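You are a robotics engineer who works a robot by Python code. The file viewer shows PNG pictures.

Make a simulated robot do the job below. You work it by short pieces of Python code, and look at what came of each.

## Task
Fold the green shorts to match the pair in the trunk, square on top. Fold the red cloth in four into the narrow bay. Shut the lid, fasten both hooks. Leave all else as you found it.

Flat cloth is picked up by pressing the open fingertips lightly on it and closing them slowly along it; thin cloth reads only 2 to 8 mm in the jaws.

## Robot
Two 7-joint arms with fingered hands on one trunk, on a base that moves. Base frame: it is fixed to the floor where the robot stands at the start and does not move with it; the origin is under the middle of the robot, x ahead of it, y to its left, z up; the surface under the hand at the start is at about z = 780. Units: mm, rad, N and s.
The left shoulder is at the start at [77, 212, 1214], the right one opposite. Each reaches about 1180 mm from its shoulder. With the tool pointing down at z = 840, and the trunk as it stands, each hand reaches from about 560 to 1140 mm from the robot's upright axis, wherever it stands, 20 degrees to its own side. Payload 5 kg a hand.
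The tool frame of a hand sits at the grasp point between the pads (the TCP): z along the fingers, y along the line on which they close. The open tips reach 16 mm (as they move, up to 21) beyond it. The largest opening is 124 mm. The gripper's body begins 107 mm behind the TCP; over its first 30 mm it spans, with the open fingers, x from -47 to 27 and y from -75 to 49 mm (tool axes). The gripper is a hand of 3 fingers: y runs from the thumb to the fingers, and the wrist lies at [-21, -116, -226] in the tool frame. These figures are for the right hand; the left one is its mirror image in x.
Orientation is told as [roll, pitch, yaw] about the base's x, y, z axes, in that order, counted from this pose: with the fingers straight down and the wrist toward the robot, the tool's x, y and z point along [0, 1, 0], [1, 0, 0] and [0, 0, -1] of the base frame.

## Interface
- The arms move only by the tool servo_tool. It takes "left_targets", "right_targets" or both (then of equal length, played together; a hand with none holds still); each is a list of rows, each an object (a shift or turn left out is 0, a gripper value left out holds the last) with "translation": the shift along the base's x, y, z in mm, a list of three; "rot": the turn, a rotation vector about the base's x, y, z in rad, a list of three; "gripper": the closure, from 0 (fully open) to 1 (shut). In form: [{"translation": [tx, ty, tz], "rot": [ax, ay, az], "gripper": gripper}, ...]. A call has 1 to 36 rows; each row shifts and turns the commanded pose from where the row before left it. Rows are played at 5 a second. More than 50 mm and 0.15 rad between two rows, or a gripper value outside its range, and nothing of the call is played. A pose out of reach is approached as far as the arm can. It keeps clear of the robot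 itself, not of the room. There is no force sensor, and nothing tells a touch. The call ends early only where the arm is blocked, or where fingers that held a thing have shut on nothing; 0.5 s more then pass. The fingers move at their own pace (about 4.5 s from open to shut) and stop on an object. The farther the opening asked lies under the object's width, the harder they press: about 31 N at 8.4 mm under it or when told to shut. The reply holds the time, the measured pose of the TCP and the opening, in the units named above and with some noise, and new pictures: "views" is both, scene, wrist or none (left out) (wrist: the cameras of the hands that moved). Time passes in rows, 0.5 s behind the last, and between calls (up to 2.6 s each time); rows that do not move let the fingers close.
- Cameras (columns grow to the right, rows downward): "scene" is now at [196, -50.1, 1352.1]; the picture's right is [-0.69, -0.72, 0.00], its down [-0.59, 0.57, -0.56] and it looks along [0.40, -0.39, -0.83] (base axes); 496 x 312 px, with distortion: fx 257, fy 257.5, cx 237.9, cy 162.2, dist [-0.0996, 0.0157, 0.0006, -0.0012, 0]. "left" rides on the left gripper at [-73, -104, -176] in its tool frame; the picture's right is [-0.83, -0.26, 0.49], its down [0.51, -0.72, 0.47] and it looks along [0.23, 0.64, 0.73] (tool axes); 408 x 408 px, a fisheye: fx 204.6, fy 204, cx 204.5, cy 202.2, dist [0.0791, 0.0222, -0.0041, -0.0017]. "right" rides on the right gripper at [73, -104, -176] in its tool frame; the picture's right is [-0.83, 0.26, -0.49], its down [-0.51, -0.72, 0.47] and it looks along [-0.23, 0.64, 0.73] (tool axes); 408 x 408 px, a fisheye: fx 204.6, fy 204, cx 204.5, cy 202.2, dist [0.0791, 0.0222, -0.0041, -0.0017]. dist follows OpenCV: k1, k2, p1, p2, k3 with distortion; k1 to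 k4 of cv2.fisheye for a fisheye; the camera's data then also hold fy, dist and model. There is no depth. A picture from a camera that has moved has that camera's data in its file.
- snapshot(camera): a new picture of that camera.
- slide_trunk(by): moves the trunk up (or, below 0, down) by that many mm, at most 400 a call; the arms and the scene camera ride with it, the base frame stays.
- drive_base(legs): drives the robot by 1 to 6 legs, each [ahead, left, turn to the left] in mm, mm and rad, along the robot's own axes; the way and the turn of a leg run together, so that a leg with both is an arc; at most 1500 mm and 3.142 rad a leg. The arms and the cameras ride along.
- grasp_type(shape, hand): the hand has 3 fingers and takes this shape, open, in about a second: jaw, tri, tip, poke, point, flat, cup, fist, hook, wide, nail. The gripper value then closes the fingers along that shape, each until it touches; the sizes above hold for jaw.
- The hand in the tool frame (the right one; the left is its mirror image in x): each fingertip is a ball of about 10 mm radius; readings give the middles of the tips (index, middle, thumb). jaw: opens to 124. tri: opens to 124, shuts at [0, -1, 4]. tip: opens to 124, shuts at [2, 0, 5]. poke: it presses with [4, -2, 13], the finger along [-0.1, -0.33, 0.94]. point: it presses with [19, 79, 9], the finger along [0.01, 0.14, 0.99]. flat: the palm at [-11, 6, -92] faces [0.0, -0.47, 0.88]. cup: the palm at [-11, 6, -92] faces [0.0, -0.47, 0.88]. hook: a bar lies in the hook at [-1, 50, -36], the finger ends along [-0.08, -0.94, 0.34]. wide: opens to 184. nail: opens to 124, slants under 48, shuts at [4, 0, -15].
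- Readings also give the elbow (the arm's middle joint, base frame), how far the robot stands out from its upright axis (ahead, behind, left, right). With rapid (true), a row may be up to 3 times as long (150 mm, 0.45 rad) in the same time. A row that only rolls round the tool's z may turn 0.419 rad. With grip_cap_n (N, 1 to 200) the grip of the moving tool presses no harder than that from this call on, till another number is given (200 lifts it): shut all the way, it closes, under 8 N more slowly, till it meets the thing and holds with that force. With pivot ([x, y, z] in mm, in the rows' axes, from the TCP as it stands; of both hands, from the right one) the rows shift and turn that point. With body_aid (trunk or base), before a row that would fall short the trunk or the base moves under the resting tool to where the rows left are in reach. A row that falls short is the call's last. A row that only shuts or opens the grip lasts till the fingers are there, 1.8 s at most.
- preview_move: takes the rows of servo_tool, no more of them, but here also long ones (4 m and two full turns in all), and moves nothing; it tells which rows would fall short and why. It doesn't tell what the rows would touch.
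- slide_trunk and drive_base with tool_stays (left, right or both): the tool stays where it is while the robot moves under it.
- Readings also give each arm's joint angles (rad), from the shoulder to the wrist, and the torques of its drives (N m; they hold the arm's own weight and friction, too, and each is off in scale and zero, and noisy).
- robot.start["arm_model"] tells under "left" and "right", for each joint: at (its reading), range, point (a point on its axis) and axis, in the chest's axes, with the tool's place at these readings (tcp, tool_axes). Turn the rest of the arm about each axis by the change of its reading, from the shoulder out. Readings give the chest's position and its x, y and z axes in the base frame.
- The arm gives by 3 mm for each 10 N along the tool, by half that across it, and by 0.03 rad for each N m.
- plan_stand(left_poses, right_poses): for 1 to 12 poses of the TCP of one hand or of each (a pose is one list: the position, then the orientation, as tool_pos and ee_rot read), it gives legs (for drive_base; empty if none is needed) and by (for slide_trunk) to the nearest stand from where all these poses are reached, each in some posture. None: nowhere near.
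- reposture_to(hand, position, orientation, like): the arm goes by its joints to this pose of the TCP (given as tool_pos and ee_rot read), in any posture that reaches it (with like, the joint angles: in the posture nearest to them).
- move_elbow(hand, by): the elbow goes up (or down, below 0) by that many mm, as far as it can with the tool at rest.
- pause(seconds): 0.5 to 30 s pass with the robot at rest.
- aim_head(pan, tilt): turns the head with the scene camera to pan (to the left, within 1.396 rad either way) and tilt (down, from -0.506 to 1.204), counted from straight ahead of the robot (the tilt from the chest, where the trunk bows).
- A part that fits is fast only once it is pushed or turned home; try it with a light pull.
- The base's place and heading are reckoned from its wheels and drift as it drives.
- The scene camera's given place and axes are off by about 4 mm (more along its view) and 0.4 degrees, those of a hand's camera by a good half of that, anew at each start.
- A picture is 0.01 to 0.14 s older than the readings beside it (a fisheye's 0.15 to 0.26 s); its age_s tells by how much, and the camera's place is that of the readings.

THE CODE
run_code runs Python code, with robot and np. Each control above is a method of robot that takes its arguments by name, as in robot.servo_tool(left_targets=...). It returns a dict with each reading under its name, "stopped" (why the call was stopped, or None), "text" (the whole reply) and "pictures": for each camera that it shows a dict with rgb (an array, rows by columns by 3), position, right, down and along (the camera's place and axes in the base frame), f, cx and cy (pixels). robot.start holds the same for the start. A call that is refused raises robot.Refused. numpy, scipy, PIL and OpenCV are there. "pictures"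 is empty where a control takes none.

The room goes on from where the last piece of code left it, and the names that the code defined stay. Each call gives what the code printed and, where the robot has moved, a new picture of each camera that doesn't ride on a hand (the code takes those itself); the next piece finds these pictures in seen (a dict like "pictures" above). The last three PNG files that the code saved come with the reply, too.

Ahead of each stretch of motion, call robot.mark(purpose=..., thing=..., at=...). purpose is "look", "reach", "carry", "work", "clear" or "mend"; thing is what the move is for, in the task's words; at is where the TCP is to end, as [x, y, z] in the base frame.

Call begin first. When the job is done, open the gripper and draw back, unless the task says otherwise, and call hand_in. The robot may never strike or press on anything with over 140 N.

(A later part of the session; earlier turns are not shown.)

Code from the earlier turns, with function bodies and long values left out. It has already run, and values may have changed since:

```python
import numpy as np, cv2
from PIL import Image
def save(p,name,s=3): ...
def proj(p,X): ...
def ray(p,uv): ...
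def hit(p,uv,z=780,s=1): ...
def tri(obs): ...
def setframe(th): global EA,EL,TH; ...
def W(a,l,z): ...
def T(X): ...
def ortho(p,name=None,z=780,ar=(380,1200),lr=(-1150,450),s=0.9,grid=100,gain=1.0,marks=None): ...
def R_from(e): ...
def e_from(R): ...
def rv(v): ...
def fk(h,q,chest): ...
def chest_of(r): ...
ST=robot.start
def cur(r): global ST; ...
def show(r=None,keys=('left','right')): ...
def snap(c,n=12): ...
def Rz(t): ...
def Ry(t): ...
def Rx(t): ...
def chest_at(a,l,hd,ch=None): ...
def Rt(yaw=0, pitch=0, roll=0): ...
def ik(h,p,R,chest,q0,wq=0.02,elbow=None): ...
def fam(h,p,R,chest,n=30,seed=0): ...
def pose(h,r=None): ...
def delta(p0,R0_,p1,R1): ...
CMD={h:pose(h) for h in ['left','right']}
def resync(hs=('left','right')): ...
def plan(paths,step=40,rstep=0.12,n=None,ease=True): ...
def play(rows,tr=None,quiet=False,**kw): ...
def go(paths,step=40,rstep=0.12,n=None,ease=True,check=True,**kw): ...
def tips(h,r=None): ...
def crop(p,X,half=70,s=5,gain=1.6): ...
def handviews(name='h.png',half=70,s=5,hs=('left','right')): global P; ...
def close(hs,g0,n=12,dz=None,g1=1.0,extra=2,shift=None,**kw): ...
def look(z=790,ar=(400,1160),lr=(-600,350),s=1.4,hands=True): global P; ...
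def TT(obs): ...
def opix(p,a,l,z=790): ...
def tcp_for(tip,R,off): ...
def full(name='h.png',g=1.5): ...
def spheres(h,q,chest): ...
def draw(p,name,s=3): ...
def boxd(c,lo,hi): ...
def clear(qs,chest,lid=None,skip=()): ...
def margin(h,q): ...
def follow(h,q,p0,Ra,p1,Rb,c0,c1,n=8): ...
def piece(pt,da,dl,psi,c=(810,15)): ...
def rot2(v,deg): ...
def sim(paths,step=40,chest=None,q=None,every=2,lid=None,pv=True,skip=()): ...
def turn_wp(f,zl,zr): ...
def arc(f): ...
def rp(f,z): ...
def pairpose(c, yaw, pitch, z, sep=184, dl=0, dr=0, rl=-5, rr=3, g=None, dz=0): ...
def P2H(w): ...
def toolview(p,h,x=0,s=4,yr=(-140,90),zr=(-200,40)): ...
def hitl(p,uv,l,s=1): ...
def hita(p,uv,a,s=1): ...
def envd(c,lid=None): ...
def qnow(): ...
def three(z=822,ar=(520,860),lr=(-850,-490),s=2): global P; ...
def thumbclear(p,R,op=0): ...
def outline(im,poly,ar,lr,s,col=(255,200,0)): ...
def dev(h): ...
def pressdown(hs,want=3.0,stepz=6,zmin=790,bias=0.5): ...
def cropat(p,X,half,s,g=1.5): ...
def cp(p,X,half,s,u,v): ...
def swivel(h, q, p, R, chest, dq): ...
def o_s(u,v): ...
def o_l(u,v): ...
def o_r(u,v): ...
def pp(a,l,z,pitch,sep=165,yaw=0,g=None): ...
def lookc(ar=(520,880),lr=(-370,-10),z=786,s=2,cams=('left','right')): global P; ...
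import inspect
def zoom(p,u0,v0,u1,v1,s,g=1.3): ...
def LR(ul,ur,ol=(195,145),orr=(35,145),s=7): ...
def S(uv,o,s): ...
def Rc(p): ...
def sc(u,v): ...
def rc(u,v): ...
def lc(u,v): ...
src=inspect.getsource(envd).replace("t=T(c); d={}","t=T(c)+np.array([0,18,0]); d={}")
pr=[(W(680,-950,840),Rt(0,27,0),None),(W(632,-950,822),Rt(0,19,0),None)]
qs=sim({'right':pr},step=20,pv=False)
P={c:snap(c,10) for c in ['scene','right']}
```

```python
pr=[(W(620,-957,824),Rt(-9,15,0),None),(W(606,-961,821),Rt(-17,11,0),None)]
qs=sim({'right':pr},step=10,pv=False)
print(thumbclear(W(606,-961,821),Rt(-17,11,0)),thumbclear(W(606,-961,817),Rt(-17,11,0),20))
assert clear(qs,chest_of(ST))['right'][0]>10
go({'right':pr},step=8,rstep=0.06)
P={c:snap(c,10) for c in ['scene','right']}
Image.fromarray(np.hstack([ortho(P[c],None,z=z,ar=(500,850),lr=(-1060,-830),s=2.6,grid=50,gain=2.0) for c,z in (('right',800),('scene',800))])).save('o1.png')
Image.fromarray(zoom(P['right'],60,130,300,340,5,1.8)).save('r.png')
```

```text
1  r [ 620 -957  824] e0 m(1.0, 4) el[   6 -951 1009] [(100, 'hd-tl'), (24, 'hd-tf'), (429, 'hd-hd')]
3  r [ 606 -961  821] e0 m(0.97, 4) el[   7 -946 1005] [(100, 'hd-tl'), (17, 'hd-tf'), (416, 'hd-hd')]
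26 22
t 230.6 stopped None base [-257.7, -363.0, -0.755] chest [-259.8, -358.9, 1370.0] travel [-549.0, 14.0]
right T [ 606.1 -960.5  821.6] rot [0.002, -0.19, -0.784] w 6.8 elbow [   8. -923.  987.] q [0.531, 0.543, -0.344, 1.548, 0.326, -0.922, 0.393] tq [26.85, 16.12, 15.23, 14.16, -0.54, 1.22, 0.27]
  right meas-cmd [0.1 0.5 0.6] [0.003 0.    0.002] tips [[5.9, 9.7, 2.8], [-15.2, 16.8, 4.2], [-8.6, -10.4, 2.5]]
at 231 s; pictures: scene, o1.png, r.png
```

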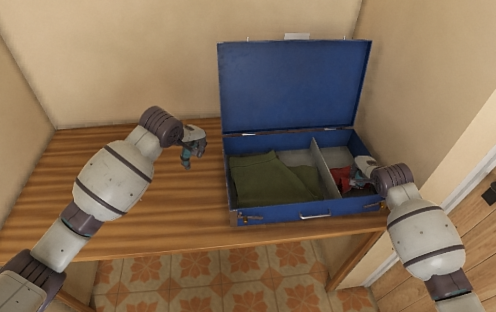

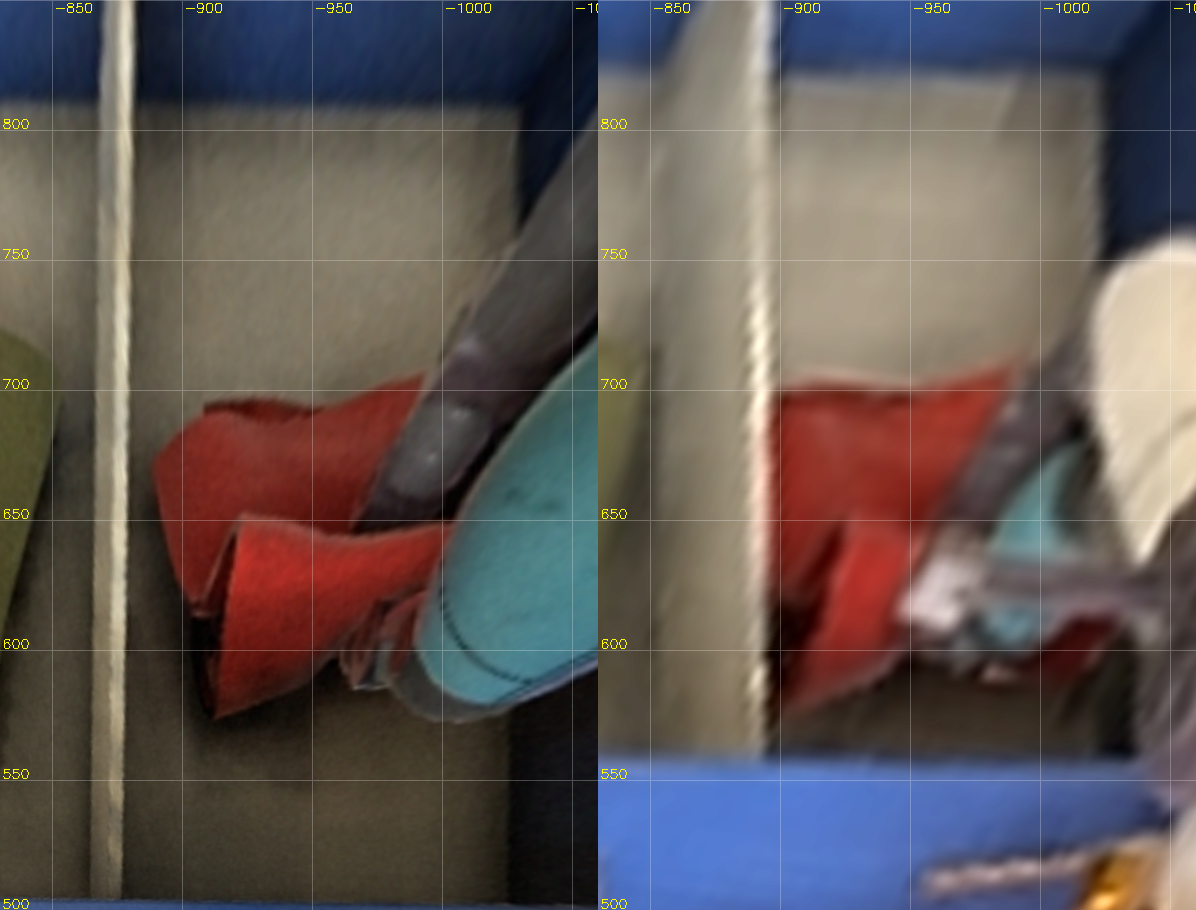

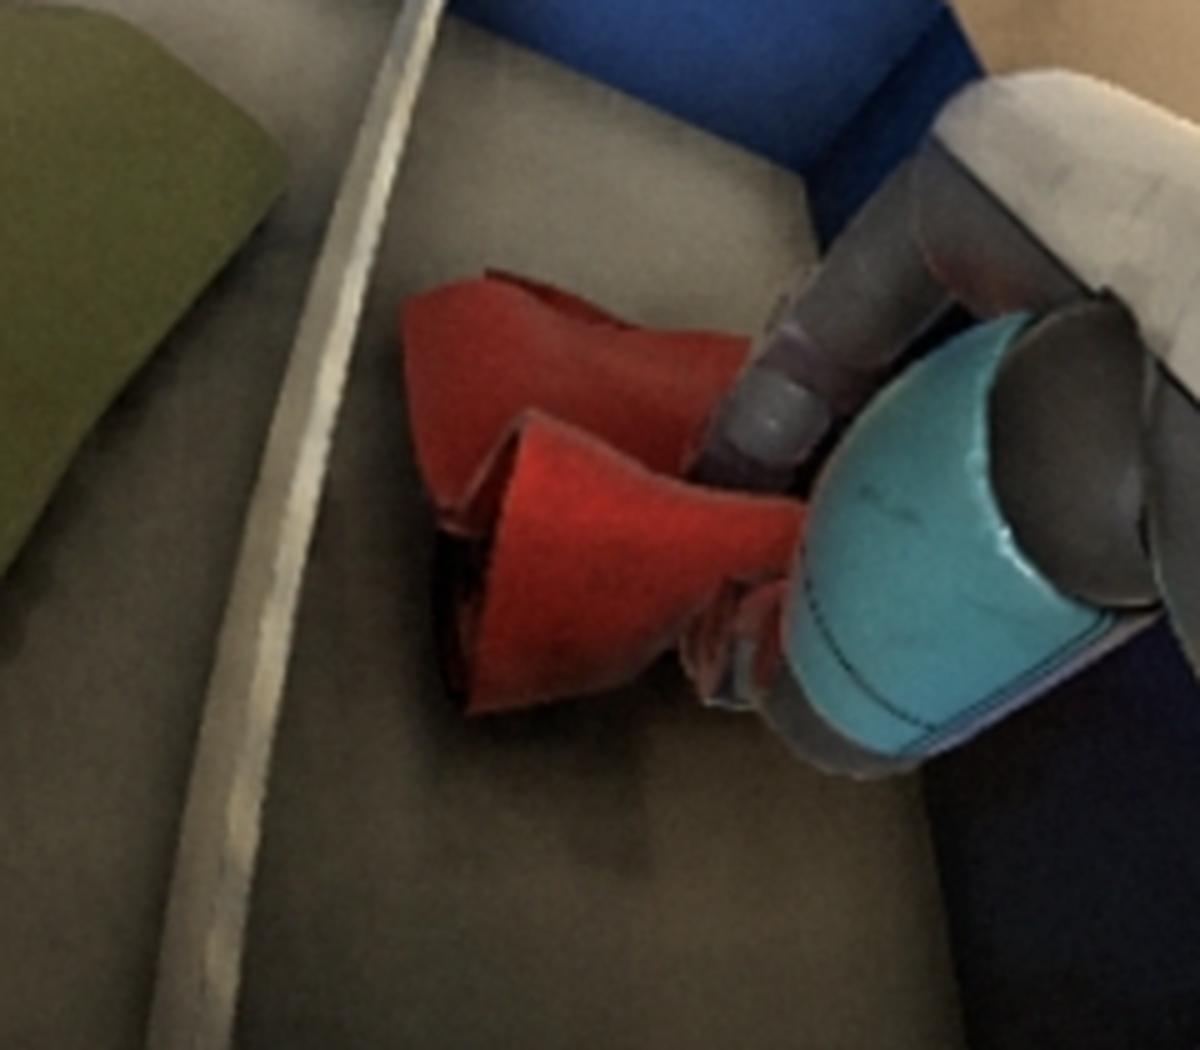

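```python
robot.mark(purpose='clear',thing='red cloth',at=[float(x) for x in W(640,-945,935)])
play({'right':[{'gripper':0.88},{'gripper':0.76},{'gripper':0.68},{'gripper':0.68},{'gripper':0.68}]},quiet=True)
pr=[(W(604,-960,850),Rt(-16,10,0),0.68),(W(610,-955,890),Rt(-12,8,0),0.68),(W(640,-945,935),Rt(-8,3,0),0.68)]
qs=sim({'right':pr},step=25,pv=False)
go({'right':pr},step=20)
def bay(z=803):
    global P
    P={c:snap(c,12) for c in ['scene','right']}
    Image.fromarray(np.hstack([ortho(P[c],None,z=z,ar=(500,780),lr=(-1060,-830),s=3,grid=50,gain=2.0) for c in ('right','scene')])).save('o1.png')
    Image.fromarray(zoom(P['right'],60,170,300,380,5,1.8)).save('r.png')
bay()
```

```text
1  r [ 604 -959  858] e0 m(0.91, 4) el[  14 -933  997] [(100, 'hd-tl'), (40, 'hd-tf'), (411, 'hd-hd')]
3  r [ 616 -952  905] e0 m(0.87, 6) el[  45 -935 1009] [(100, 'hd-tl'), (52, 'wr-rwall'), (408, 'hd-hd')]
5  r [ 640 -945  935] e0 m(0.77, 6) el[  87 -932 1026] [(100, 'hd-tl'), (50, 'fa-rwall'), (406, 'hd-hd')]
t 239.7 stopped None base [-257.7, -363.0, -0.755] chest [-260.1, -358.8, 1370.1] travel [-549.0, 14.0]
right T [ 639.3 -944.9  934.7] rot [-0.004, -0.052, -0.624] w 35.6 elbow [  81. -957. 1046.] q [0.768, 0.581, -0.417, 1.541, 0.588, -1.196, 0.218] tq [32.07, 15.5, 16.84, 13.64, -0.34, 1.19, 0.22]
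  right meas-cmd [-0.7  0.1 -0.3] [-0.003  0.003  0.004] tips [[9.1, 28.6, 4.7], [-15.5, 28.7, 4.8], [0.2, -30.1, 3.6]]
at 240 s; pictures: scene, o1.png, r.png
```

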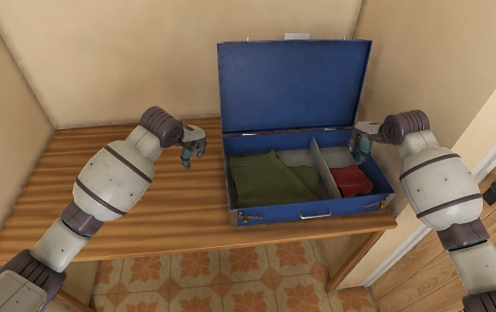

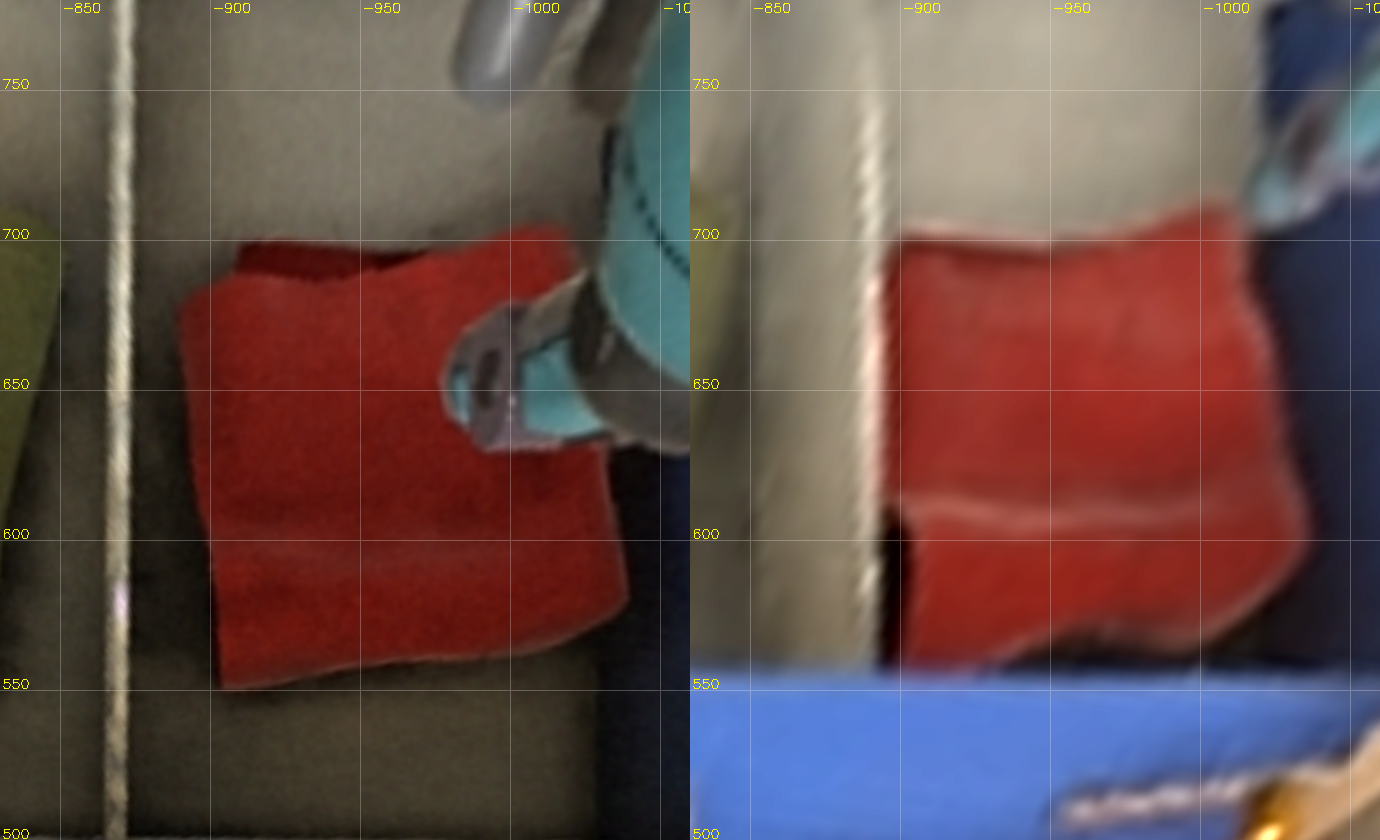

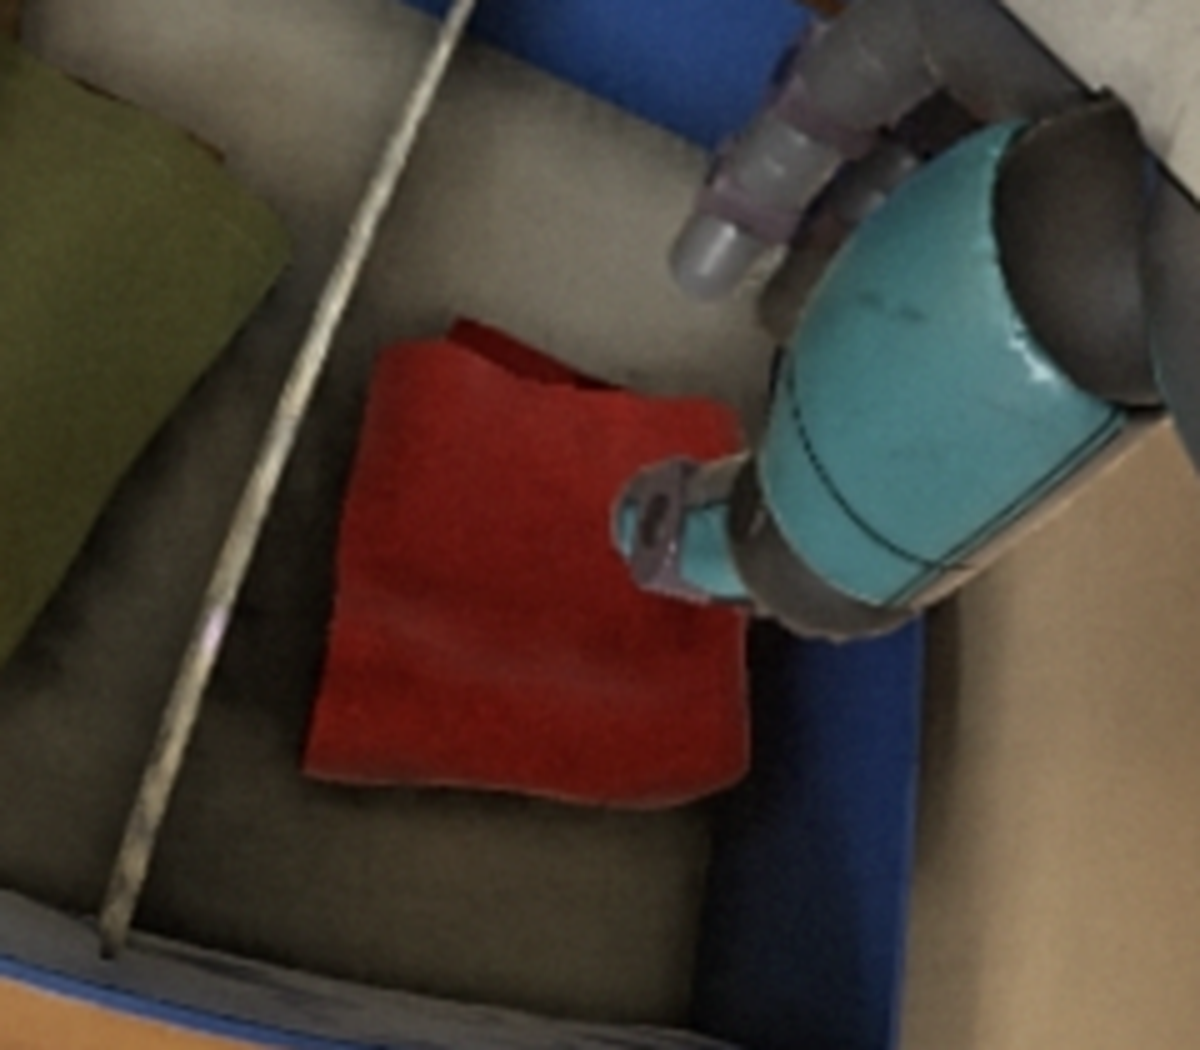

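```python
P={c:snap(c,24) for c in ['scene','right']}
Image.fromarray(zoom(P['scene'],320,155,385,205,20,2.0)).save('zs.png')
Image.fromarray(zoom(P['right'],110,222,220,342,10,2.2)).save('r.png')
```

```text
at 240 s; pictures: zs.png, r.png
```

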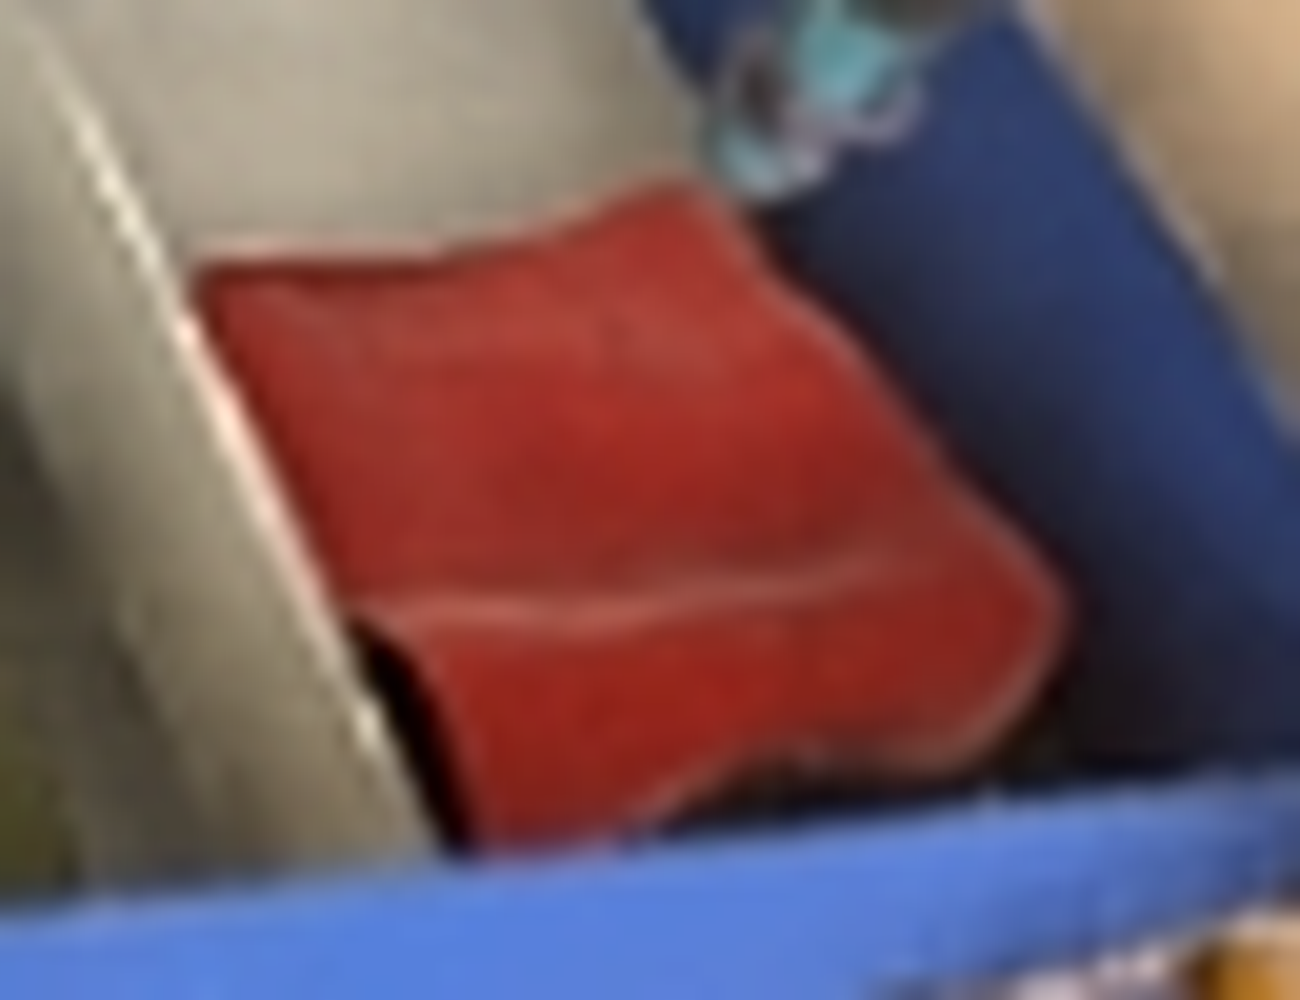

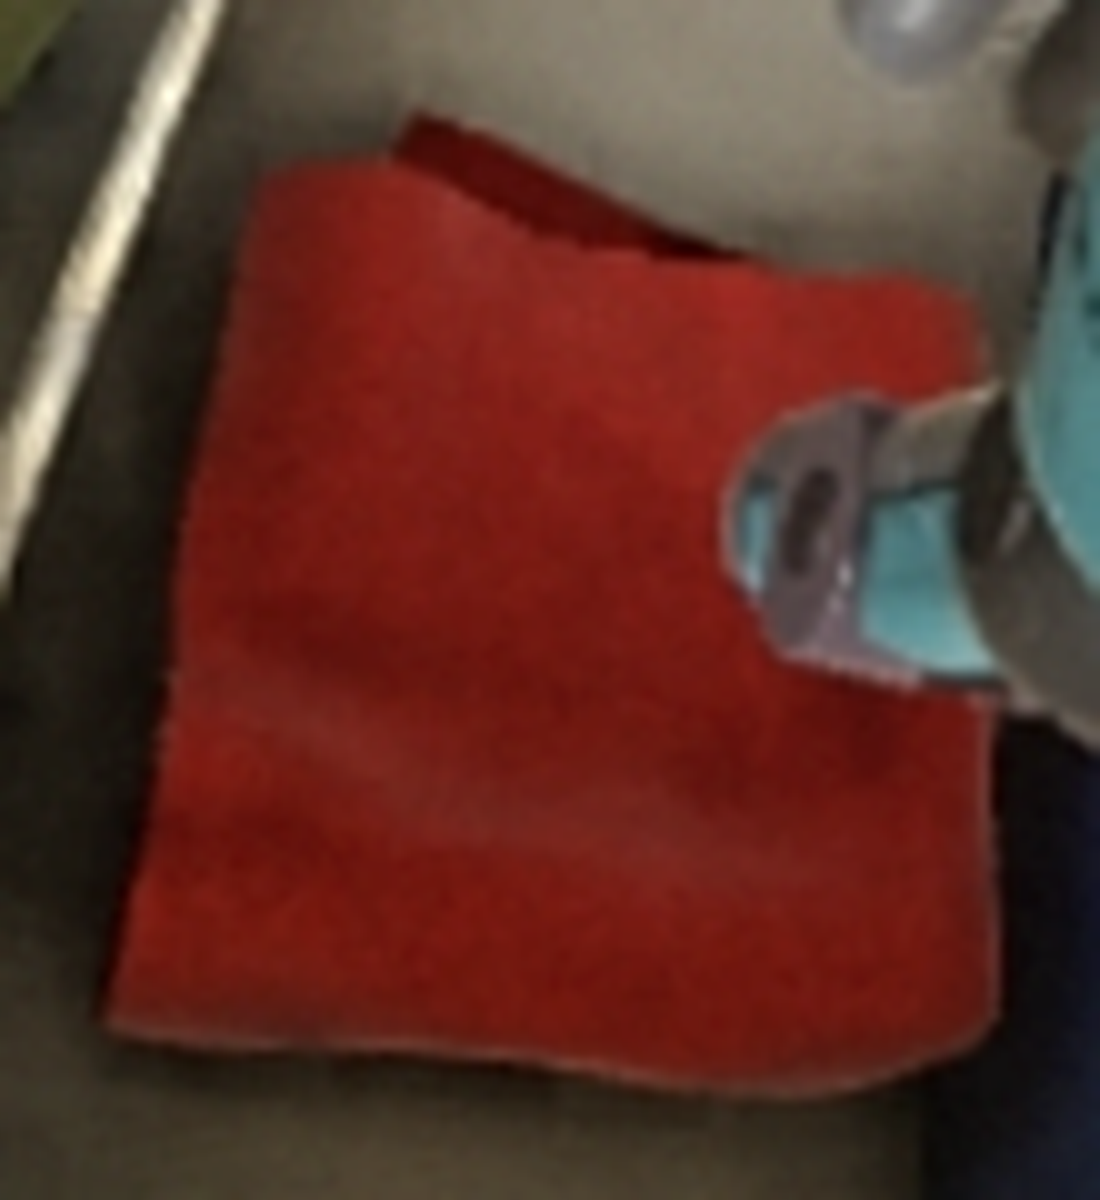

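```python
def SR(a,b): return TT([(P['scene'],S(a,(320,155),20),20),(P['right'],S(b,(110,222),10),10)])
for n,a,b in [('far right',(680,185),(930,275)),('front right',(1070,610),(995,1015)),('lower corner',(200,258),(420,112)),('left crest',(400,640),(160,760)),('front bulge',(945,775),(780,1100))]:
    print(n,SR(a,b))
print(T(P['right']['position']),T(P['scene']['position']))
for n,uv in [('FL',(105,1020)),('BL',(262,180)),('BL2',(390,158)),('low',(420,112)),('BR',(930,275)),('FR',(995,1015))]:
    print(n,[T(hit(P['right'],S(uv,(110,222),10),z,10)).round()[:2].tolist() for z in (795,810,825,840)])
```

```text
far right (array([  702., -1002.,   812.]), [1.9, 1.9])
front right (array([  577., -1019.,   829.]), [3.4, 3.4])
lower corner (array([ 710., -911.,  790.]), [4.2, 4.2])
left crest (array([ 587., -894.,  825.]), [5.0, 5.0])
front bulge (array([ 563., -999.,  802.]), [4.6, 4.6])
[ 536.364 -856.667 1104.5  ] [  68.739 -461.781 1534.7  ]
FL [[551.0, -905.0], [551.0, -903.0], [550.0, -900.0], [549.0, -898.0]]
BL [[681.0, -890.0], [674.0, -889.0], [667.0, -887.0], [660.0, -885.0]]
BL2 [[693.0, -909.0], [686.0, -907.0], [678.0, -904.0], [670.0, -902.0]]
low [[704.0, -912.0], [695.0, -909.0], [687.0, -907.0], [679.0, -904.0]]
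BR [[711.0, -1012.0], [702.0, -1005.0], [694.0, -997.0], [685.0, -990.0]]
FR [[582.0, -1044.0], [580.0, -1035.0], [577.0, -1025.0], [575.0, -1016.0]]
at 240 s; pictures: none, as the robot has not moved
```

```python
p,R=pose('right'); pr_=P['right']
camoff=R.T@(pr_['position']-p); camax=Rc(pr_)@R   # rows: right, down, along in tool axes
print(camoff.round(1),camax.round(3))
def fakecam(tp,e):
    Rr=R_from(e); d=dict(pr_); d['position']=W(*tp)+Rr@camoff; A=camax@Rr.T; d['right'],d['down'],d['along']=A; return d
V1=fakecam((674.9,-688.7,1045.5),[0.002,-0.457,-0.485]); V2=fakecam((735.5,-931.9,1025.0),[-0.002,-0.487,-0.536])
for n,a,b in [('tab L top',(1370,220),(512,57)),('tab R top',(1429,274),(643,137)),('tab L base',(1361,229),(499,70)),('tab R base',(1423,282),(634,153))]:
    print(n,TT([(V1,(a[0]-816,a[1]),2),(V2,b,3)]))
save(P['right'],'r.png',3); Image.fromarray(zoom(P['scene'],210,20,400,235,6,1.4)).save('zs.png')
```

```text
[  72.8 -104.9 -175.8] [[-0.83   0.26  -0.492]
 [-0.506 -0.723  0.471]
 [-0.233  0.64   0.732]]
tab L top (array([ 936., -732., 1235.]), [1.0, 1.0])
tab R top (array([ 927., -818., 1233.]), [0.4, 0.4])
tab L base (array([ 935., -730., 1224.]), [0.6, 0.6])
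tab R base (array([ 928., -819., 1222.]), [0.7, 0.7])
at 240 s; pictures: r.png, zs.png
```

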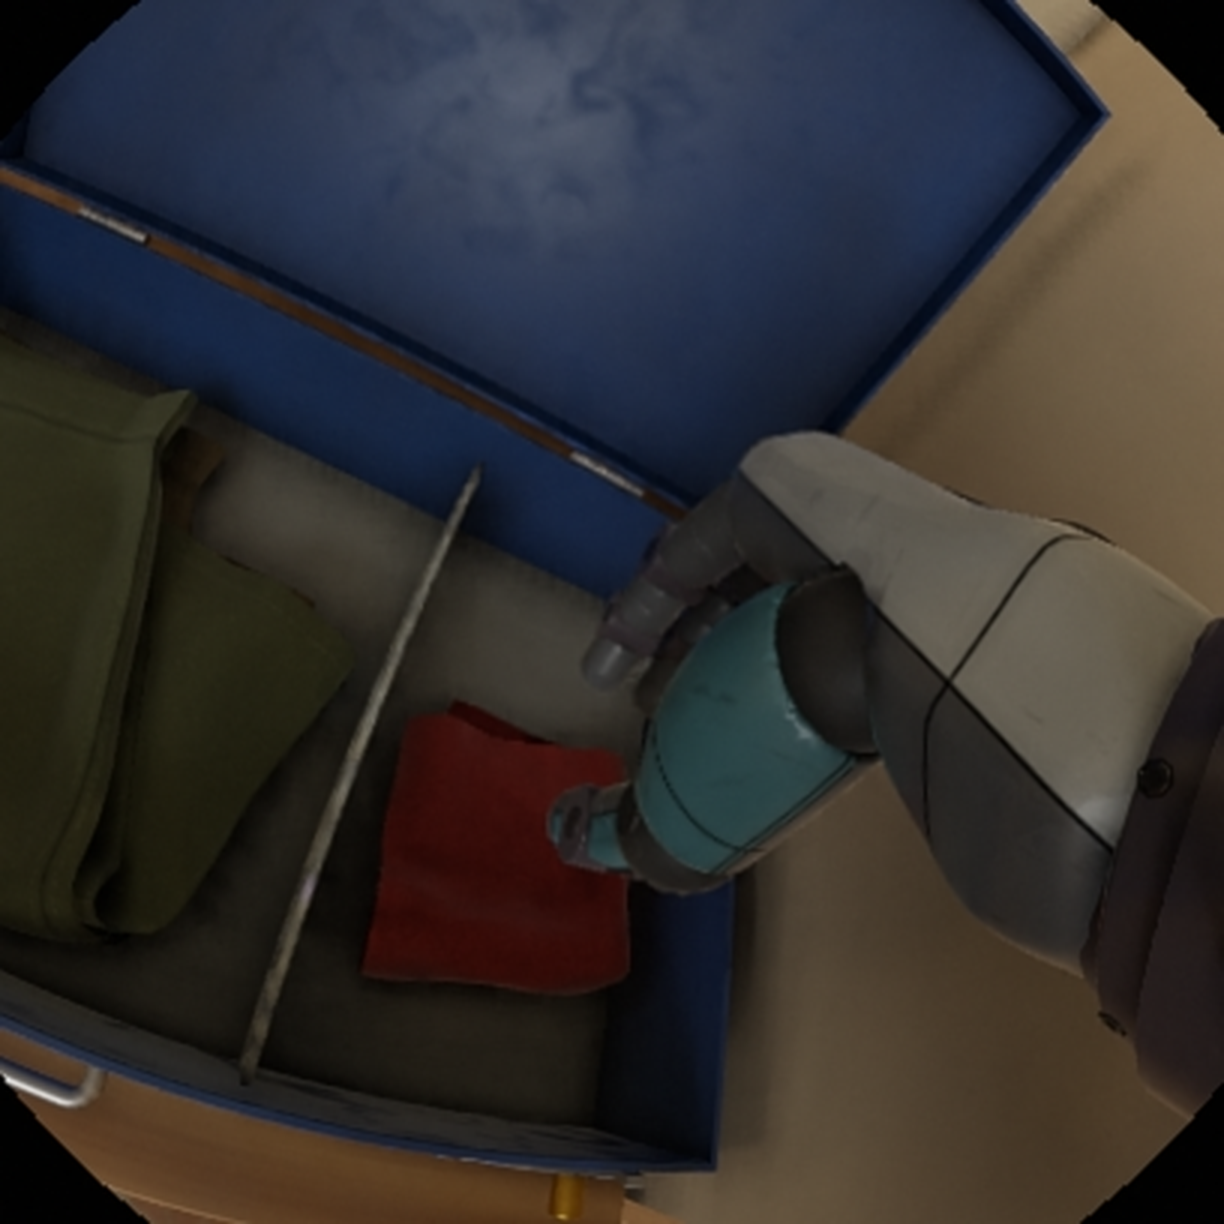

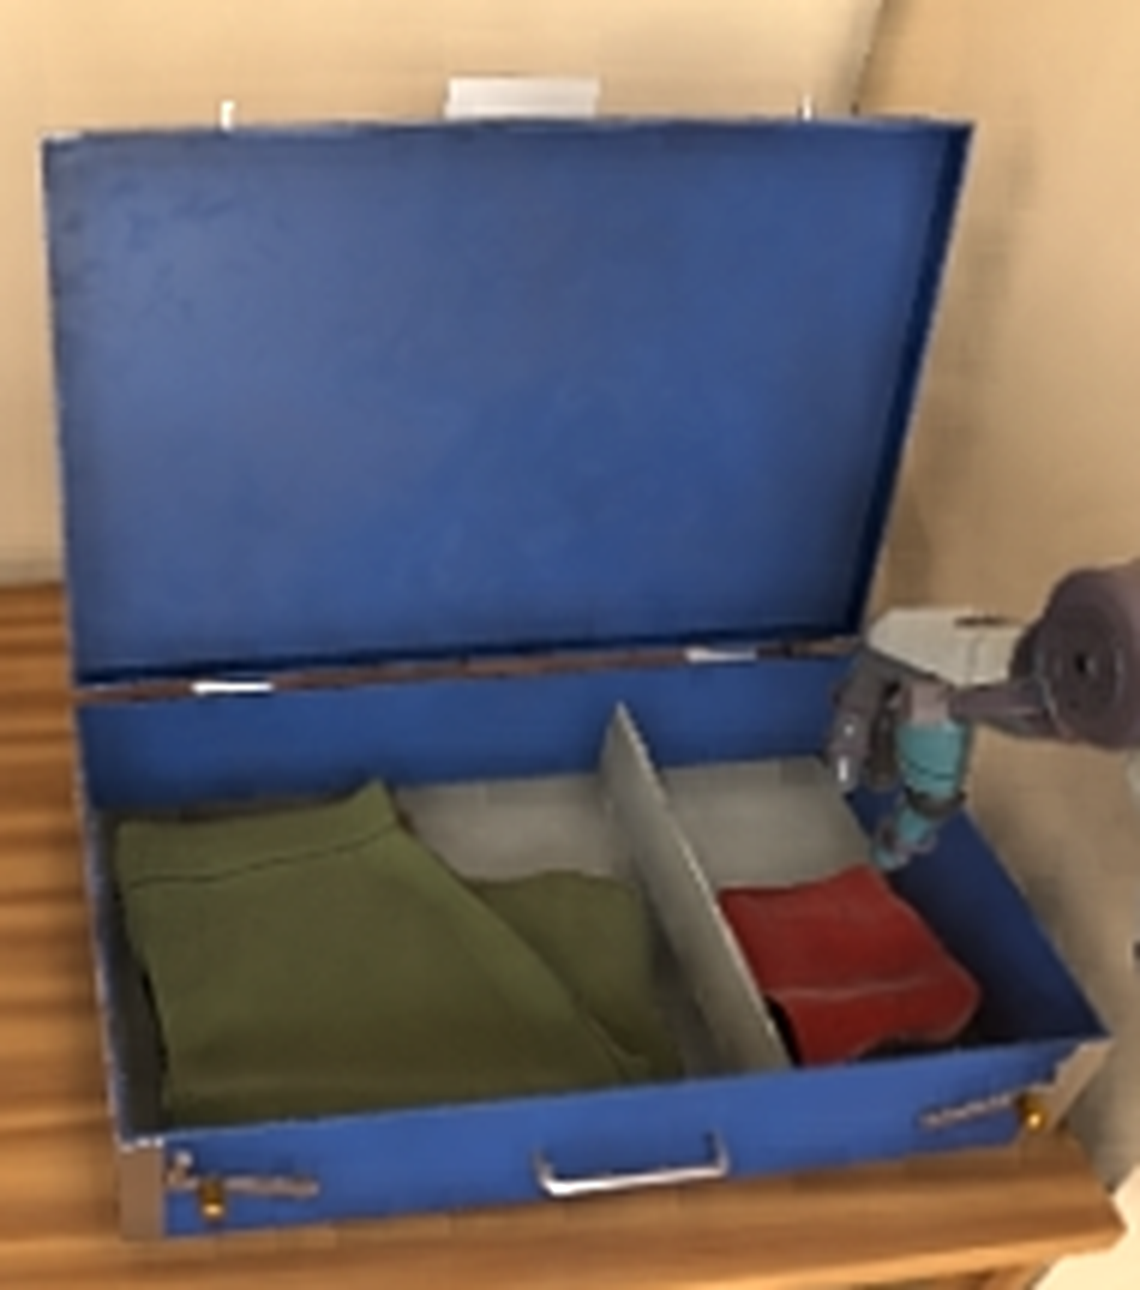

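```python
V3=P['right']
for n,a,b in [('hingeL l',(1050,439),(80,211)),('hingeL r',(1094,461),(147,239)),('hingeR l',(1311,576),(572,456))]:
    print(n,TT([(V1,(a[0]-816,a[1]),2),(V3,b,3)]))
print('hingeL r V2',TT([(V1,(1094-816,461),2),(V2,(33,526),3),(V3,(147,239),3)]))
print('lid TR',TT([(V2,(940,405),3),(V3,(1110,115),3)]))
for n,uv in [('front right rim',(716,1168)),('front rim mid',(300,1108)),('front rim left',(0,1020))]: print(n,T(hit(V3,uv,887,3)).round())
def SC(u,v): return (P['scene'],S((u,v),(210,20),6),6)
print('FR rim',TT([(V3,(716,1168),3),SC(1108,1035)]),'hingeL',TT([(V3,(147,239),3),SC(272,686)]),'hingeR',TT([(V3,(572,456),3),SC(688,656)]))
HA,HZ,RAD=836,887,350
c0=chest_of(ST)
def lidpose(th,rel,l=-775,r=None,yaw=0):
    r=RAD if r is None else r; t=np.radians(th)
    return W(HA-r*np.cos(t),l,HZ+r*np.sin(t)),Rt(yaw,90-th+rel,0)
for rels in [(25,-25),(15,-15),(0,0),(35,-35)]:
    q=np.array(ST['right_joint angles']); p,R=CMD['right']; print(rels)
    p1,R1=W(760,-800,1270),Rt(0,rels[0]-15,0); q,e,pts=follow('right',q,p,R,p1,R1,c0,c0,10); p,R=p1,R1
    for th in (105,90,70,50,30,15,2):
        p1,R1=lidpose(th,rels[1]+(rels[0]-rels[1])*th/105); q,e,pts=follow('right',q,p,R,p1,R1,c0,c0,4); p,R=p1,R1
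        print('  ',th,T(p).round(),'e%.0f'%e,q.round(2),margin('right',q),T(pts[3]).round(),clear({'right':q},c0,skip=('lid',))['right'])
```

```text
hingeL l (array([ 839., -577.,  885.]), [0.3, 0.3])
hingeL r (array([ 841., -627.,  886.]), [0.6, 0.6])
hingeR l (array([ 835., -915.,  885.]), [0.2, 0.2])
hingeL r V2 (array([ 842., -627.,  886.]), [0.2, 0.7, 0.9])
lid TR (array([  873., -1027.,  1207.]), [1.4, 1.4])
front right rim [  496. -1038.   887.]
front rim mid [ 502. -883.  887.]
front rim left [ 499. -795.  887.]
FR rim (array([  497., -1030.,   890.]), [3.6, 3.6]) hingeL (array([ 847., -622.,  880.]), [0.4, 0.4]) hingeR (array([ 859., -920.,  868.]), [1.1, 1.1])
(25, -25)
   105 [ 927. -775. 1225.] e0 [ 1.57  0.15 -0.77  0.72  0.75 -1.08  0.12] (0.55, 2) [ 347. -816. 1307.] (132, 'hd-back')
   90 [ 836. -775. 1237.] e0 [ 1.4   0.41 -0.83  1.32  0.71 -1.14  0.39] (0.82, 2) [ 272. -924. 1237.] (110, 'fa-rwall')
   70 [ 716. -775. 1216.] e0 [ 1.18  0.67 -0.8   1.82  0.55 -1.07  0.64] (0.7, 4) [  161. -1004.  1177.] (107, 'fa-rwall')
   50 [ 611. -775. 1155.] e0 [ 0.96  0.91 -0.87  2.13  0.2  -0.88  0.99] (0.39, 4) [   37. -1059.  1159.] (166, 'el-door')
   30 [ 533. -775. 1062.] e0 [ 0.72  1.05 -0.99  2.21 -0.51 -0.75  1.53] (0.31, 4) [  -57. -1075.  1151.] (150, 'el-door')
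   15 [ 498. -775.  978.] e0 [ 0.57  1.04 -1.09  2.1  -1.09 -0.79  1.96] (0.42, 4) [  -88. -1062.  1124.] (117, 'hd-tf')
   2 [ 486. -775.  899.] e0 [ 0.49  0.95 -1.14  1.9  -1.49 -0.88  2.27] (0.62, 4) [  -91. -1034.  1082.] (62, 'hd-tf')
(15, -15)
   105 [ 927. -775. 1225.] e2 [ 1.79 -0.05 -0.89  0.16  0.97 -1.07 -0.11] (0.12, 4) [ 374. -725. 1410.] (122, 'hd-back')
   90 [ 836. -775. 1237.] e0 [ 1.53  0.42 -0.99  1.22  0.87 -1.17  0.4 ] (0.82, 2) [ 284. -928. 1289.] (103, 'fa-rwall')
   70 [ 716. -775. 1216.] e0 [ 1.3   0.71 -0.94  1.79  0.63 -1.07  0.7 ] (0.72, 4) [  166. -1020.  1218.] (97, 'fa-rwall')
   50 [ 611. -775. 1155.] e0 [ 1.07  0.96 -1.01  2.13  0.15 -0.86  1.12] (0.39, 4) [   39. -1074.  1194.] (151, 'el-door')
   30 [ 533. -775. 1062.] e0 [ 0.81  1.08 -1.14  2.19 -0.7  -0.79  1.73] (0.32, 4) [  -49. -1083.  1169.] (142, 'el-door')
   15 [ 498. -775.  978.] e0 [ 0.65  1.03 -1.23  2.04 -1.3  -0.91  2.15] (0.47, 4) [  -72. -1064.  1128.] (109, 'hd-tf')
   2 [ 486. -775.  899.] e0 [ 0.57  0.92 -1.27  1.79 -1.67 -1.08  2.42] (0.59, 7) [  -66. -1029.  1076.] (62, 'hd-tf')
(0, 0)
   105 [ 927. -775. 1225.] e71 [ 1.8  -0.06 -0.85  0.16  0.89 -1.24 -0.08] (0.12, 4) [ 374. -720. 1416.] (149, 'hd-back')
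   90 [ 836. -775. 1237.] e0 [ 1.6   0.33 -0.99  1.03  0.96 -1.32  0.3 ] (0.69, 6) [ 313. -891. 1317.] (125, 'fa-rwall')
   70 [ 716. -775. 1216.] e0 [ 1.18  0.57 -0.7   1.75  0.63 -1.26  0.5 ] (0.75, 6) [ 191. -975. 1167.] (108, 'fa-rwall')
   50 [ 611. -775. 1155.] e0 [ 0.91  0.89 -0.81  2.13  0.18 -0.87  0.96] (0.39, 4) [   33. -1052.  1143.] (171, 'fa-rwall')
   30 [ 533. -775. 1062.] e0 [ 0.62  1.02 -0.97  2.16 -0.92 -0.74  1.81] (0.36, 4) [  -70. -1063.  1127.] (162, 'el-door')
   15 [ 498. -775.  978.] e0 [ 0.49  0.95 -1.07  1.93 -1.62 -0.95  2.33] (0.58, 4) [  -89. -1034.  1081.] (96, 'hd-tf')
   2 [ 486. -775.  899.] e0 [ 0.45  0.78 -1.11  1.6  -1.99 -1.22  2.61] (0.4, 7) [ -72. -982. 1023.] (60, 'hd-table')
(35, -35)
   105 [ 927. -775. 1225.] e0 [ 1.45  0.21 -0.72  0.94  0.64 -0.98  0.2 ] (0.62, 2) [ 325. -845. 1253.] (145, 'hd-back')
   90 [ 836. -775. 1237.] e0 [ 1.3   0.41 -0.74  1.4   0.59 -1.06  0.4 ] (0.81, 2) [ 258. -922. 1198.] (118, 'fa-rwall')
   70 [ 716. -775. 1216.] e0 [ 1.12  0.65 -0.74  1.84  0.49 -1.04  0.63] (0.67, 4) [ 154. -997. 1154.] (113, 'fa-rwall')
   50 [ 611. -775. 1155.] e0 [ 0.92  0.88 -0.8   2.12  0.23 -0.9   0.93] (0.39, 4) [   37. -1051.  1143.] (169, 'fa-rwall')
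   30 [ 533. -775. 1062.] e0 [ 0.69  1.03 -0.92  2.22 -0.32 -0.76  1.37] (0.29, 4) [  -56. -1071.  1143.] (154, 'el-door')
   15 [ 498. -775.  978.] e0 [ 0.55  1.04 -1.01  2.14 -0.82 -0.73  1.74] (0.37, 4) [  -91. -1063.  1125.] (125, 'hd-tf')
   2 [ 486. -775.  899.] e0 [ 0.48  0.98 -1.07  1.99 -1.21 -0.75  2.04] (0.53, 4) [  -99. -1042.  1092.] (61, 'hd-tf')
at 240 s; pictures: none, as the robot has not moved
```

```python
LID=np.radians(102)
for ang in (80,60,40,20,0): print(ang,clear({'left':np.array(ST['left_joint angles'])},c0,np.radians(ang),skip=('tl','tf','tb','table')))
pr=[(W(660,-905,1040),Rt(-6,12,0),0.6),(W(730,-830,1190),Rt(-3,24,0),0.6),(W(810,-785,1275),Rt(0,27,0),0.6),(W(885,-775,1284),Rt(0,22,0),0.6)]
qs=sim({'right':pr},step=45,pv=True)
robot.mark(purpose='reach',thing='lid',at=[float(x) for x in W(929,-775,1228)])
go({'right':pr},step=42)
P={c:snap(c,14) for c in ['scene','right']}
Image.fromarray(zoom(P['right'],100,160,300,340,6,1.3)).save('r.png')
Image.fromarray(zoom(P['scene'],240,0,360,70,10,1.2)).save('zs.png')
```

```text
80 {'left': (111, 'hd-lid')}
60 {'left': (81, 'hd-lid')}
40 {'left': (63, 'hd-lid')}
20 {'left': (65, 'hd-lid')}
0 {'left': (84, 'hd-lid')}
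1  r [ 649 -924  993] e0 m(0.79, 6) el[  86 -959 1050] [(101, 'hd-tl'), (60, 'fa-rwall'), (392, 'hd-hd')]
3  r [ 668 -893 1067] e0 m(0.77, 6) el[ 108 -954 1060] [(101, 'hd-tl'), (78, 'fa-rwall'), (378, 'hd-hd')]
5  r [ 698 -856 1137] e0 m(0.77, 6) el[ 144 -944 1077] [(101, 'hd-tl'), (93, 'fa-rwall'), (368, 'hd-hd')]
7  r [ 738 -825 1202] e0 m(0.79, 6) el[ 189 -929 1104] [(101, 'hd-tl'), (106, 'fa-rwall'), (372, 'hd-hd')]
9  r [ 790 -796 1265] e0 m(0.78, 2) el[ 243 -910 1153] [(101, 'hd-tl'), (118, 'fa-rwall'), (377, 'wr-hd')]
11  r [ 862 -776 1283] e0 m(0.73, 2) el[ 292 -891 1227] [(101, 'hd-tl'), (117, 'hd-lid'), (390, 'wr-hd')]
12  r [ 885 -775 1284] e0 m(0.7, 2) el[ 305 -882 1253] [(101, 'hd-tl'), (112, 'hd-lid'), (399, 'wr-hd')]
['every row is in reach', 'right fingertips at the last pose, as now bent (base frame): [[447.0, -1105.0, 1291.0], [436.0, -1126.0, 1291.0], [394.0, -1087.0, 1269.0]]']
t 243.0 stopped None base [-257.8, -363.0, -0.755] chest [-260.7, -358.8, 1370.2] travel [-549.0, 14.0]
right T [ 883.8 -774.6 1284. ] rot [0.002, -0.38, -0.487] w 46.2 elbow [ 316. -841. 1221.] q [1.37, 0.197, -0.501, 1.159, 0.508, -1.164, 0.157] tq [46.84, 0.81, 13.66, 12.83, -0.36, 1.66, 0.34]
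  right meas-cmd [-1.2  0.4  0. ] [0.004 0.003 0.002] tips [[9.2, 34.5, 4.6], [-14.9, 34.1, 4.9], [-0.1, -34.8, 4.1]]
at 243 s; pictures: scene, r.png, zs.png
```

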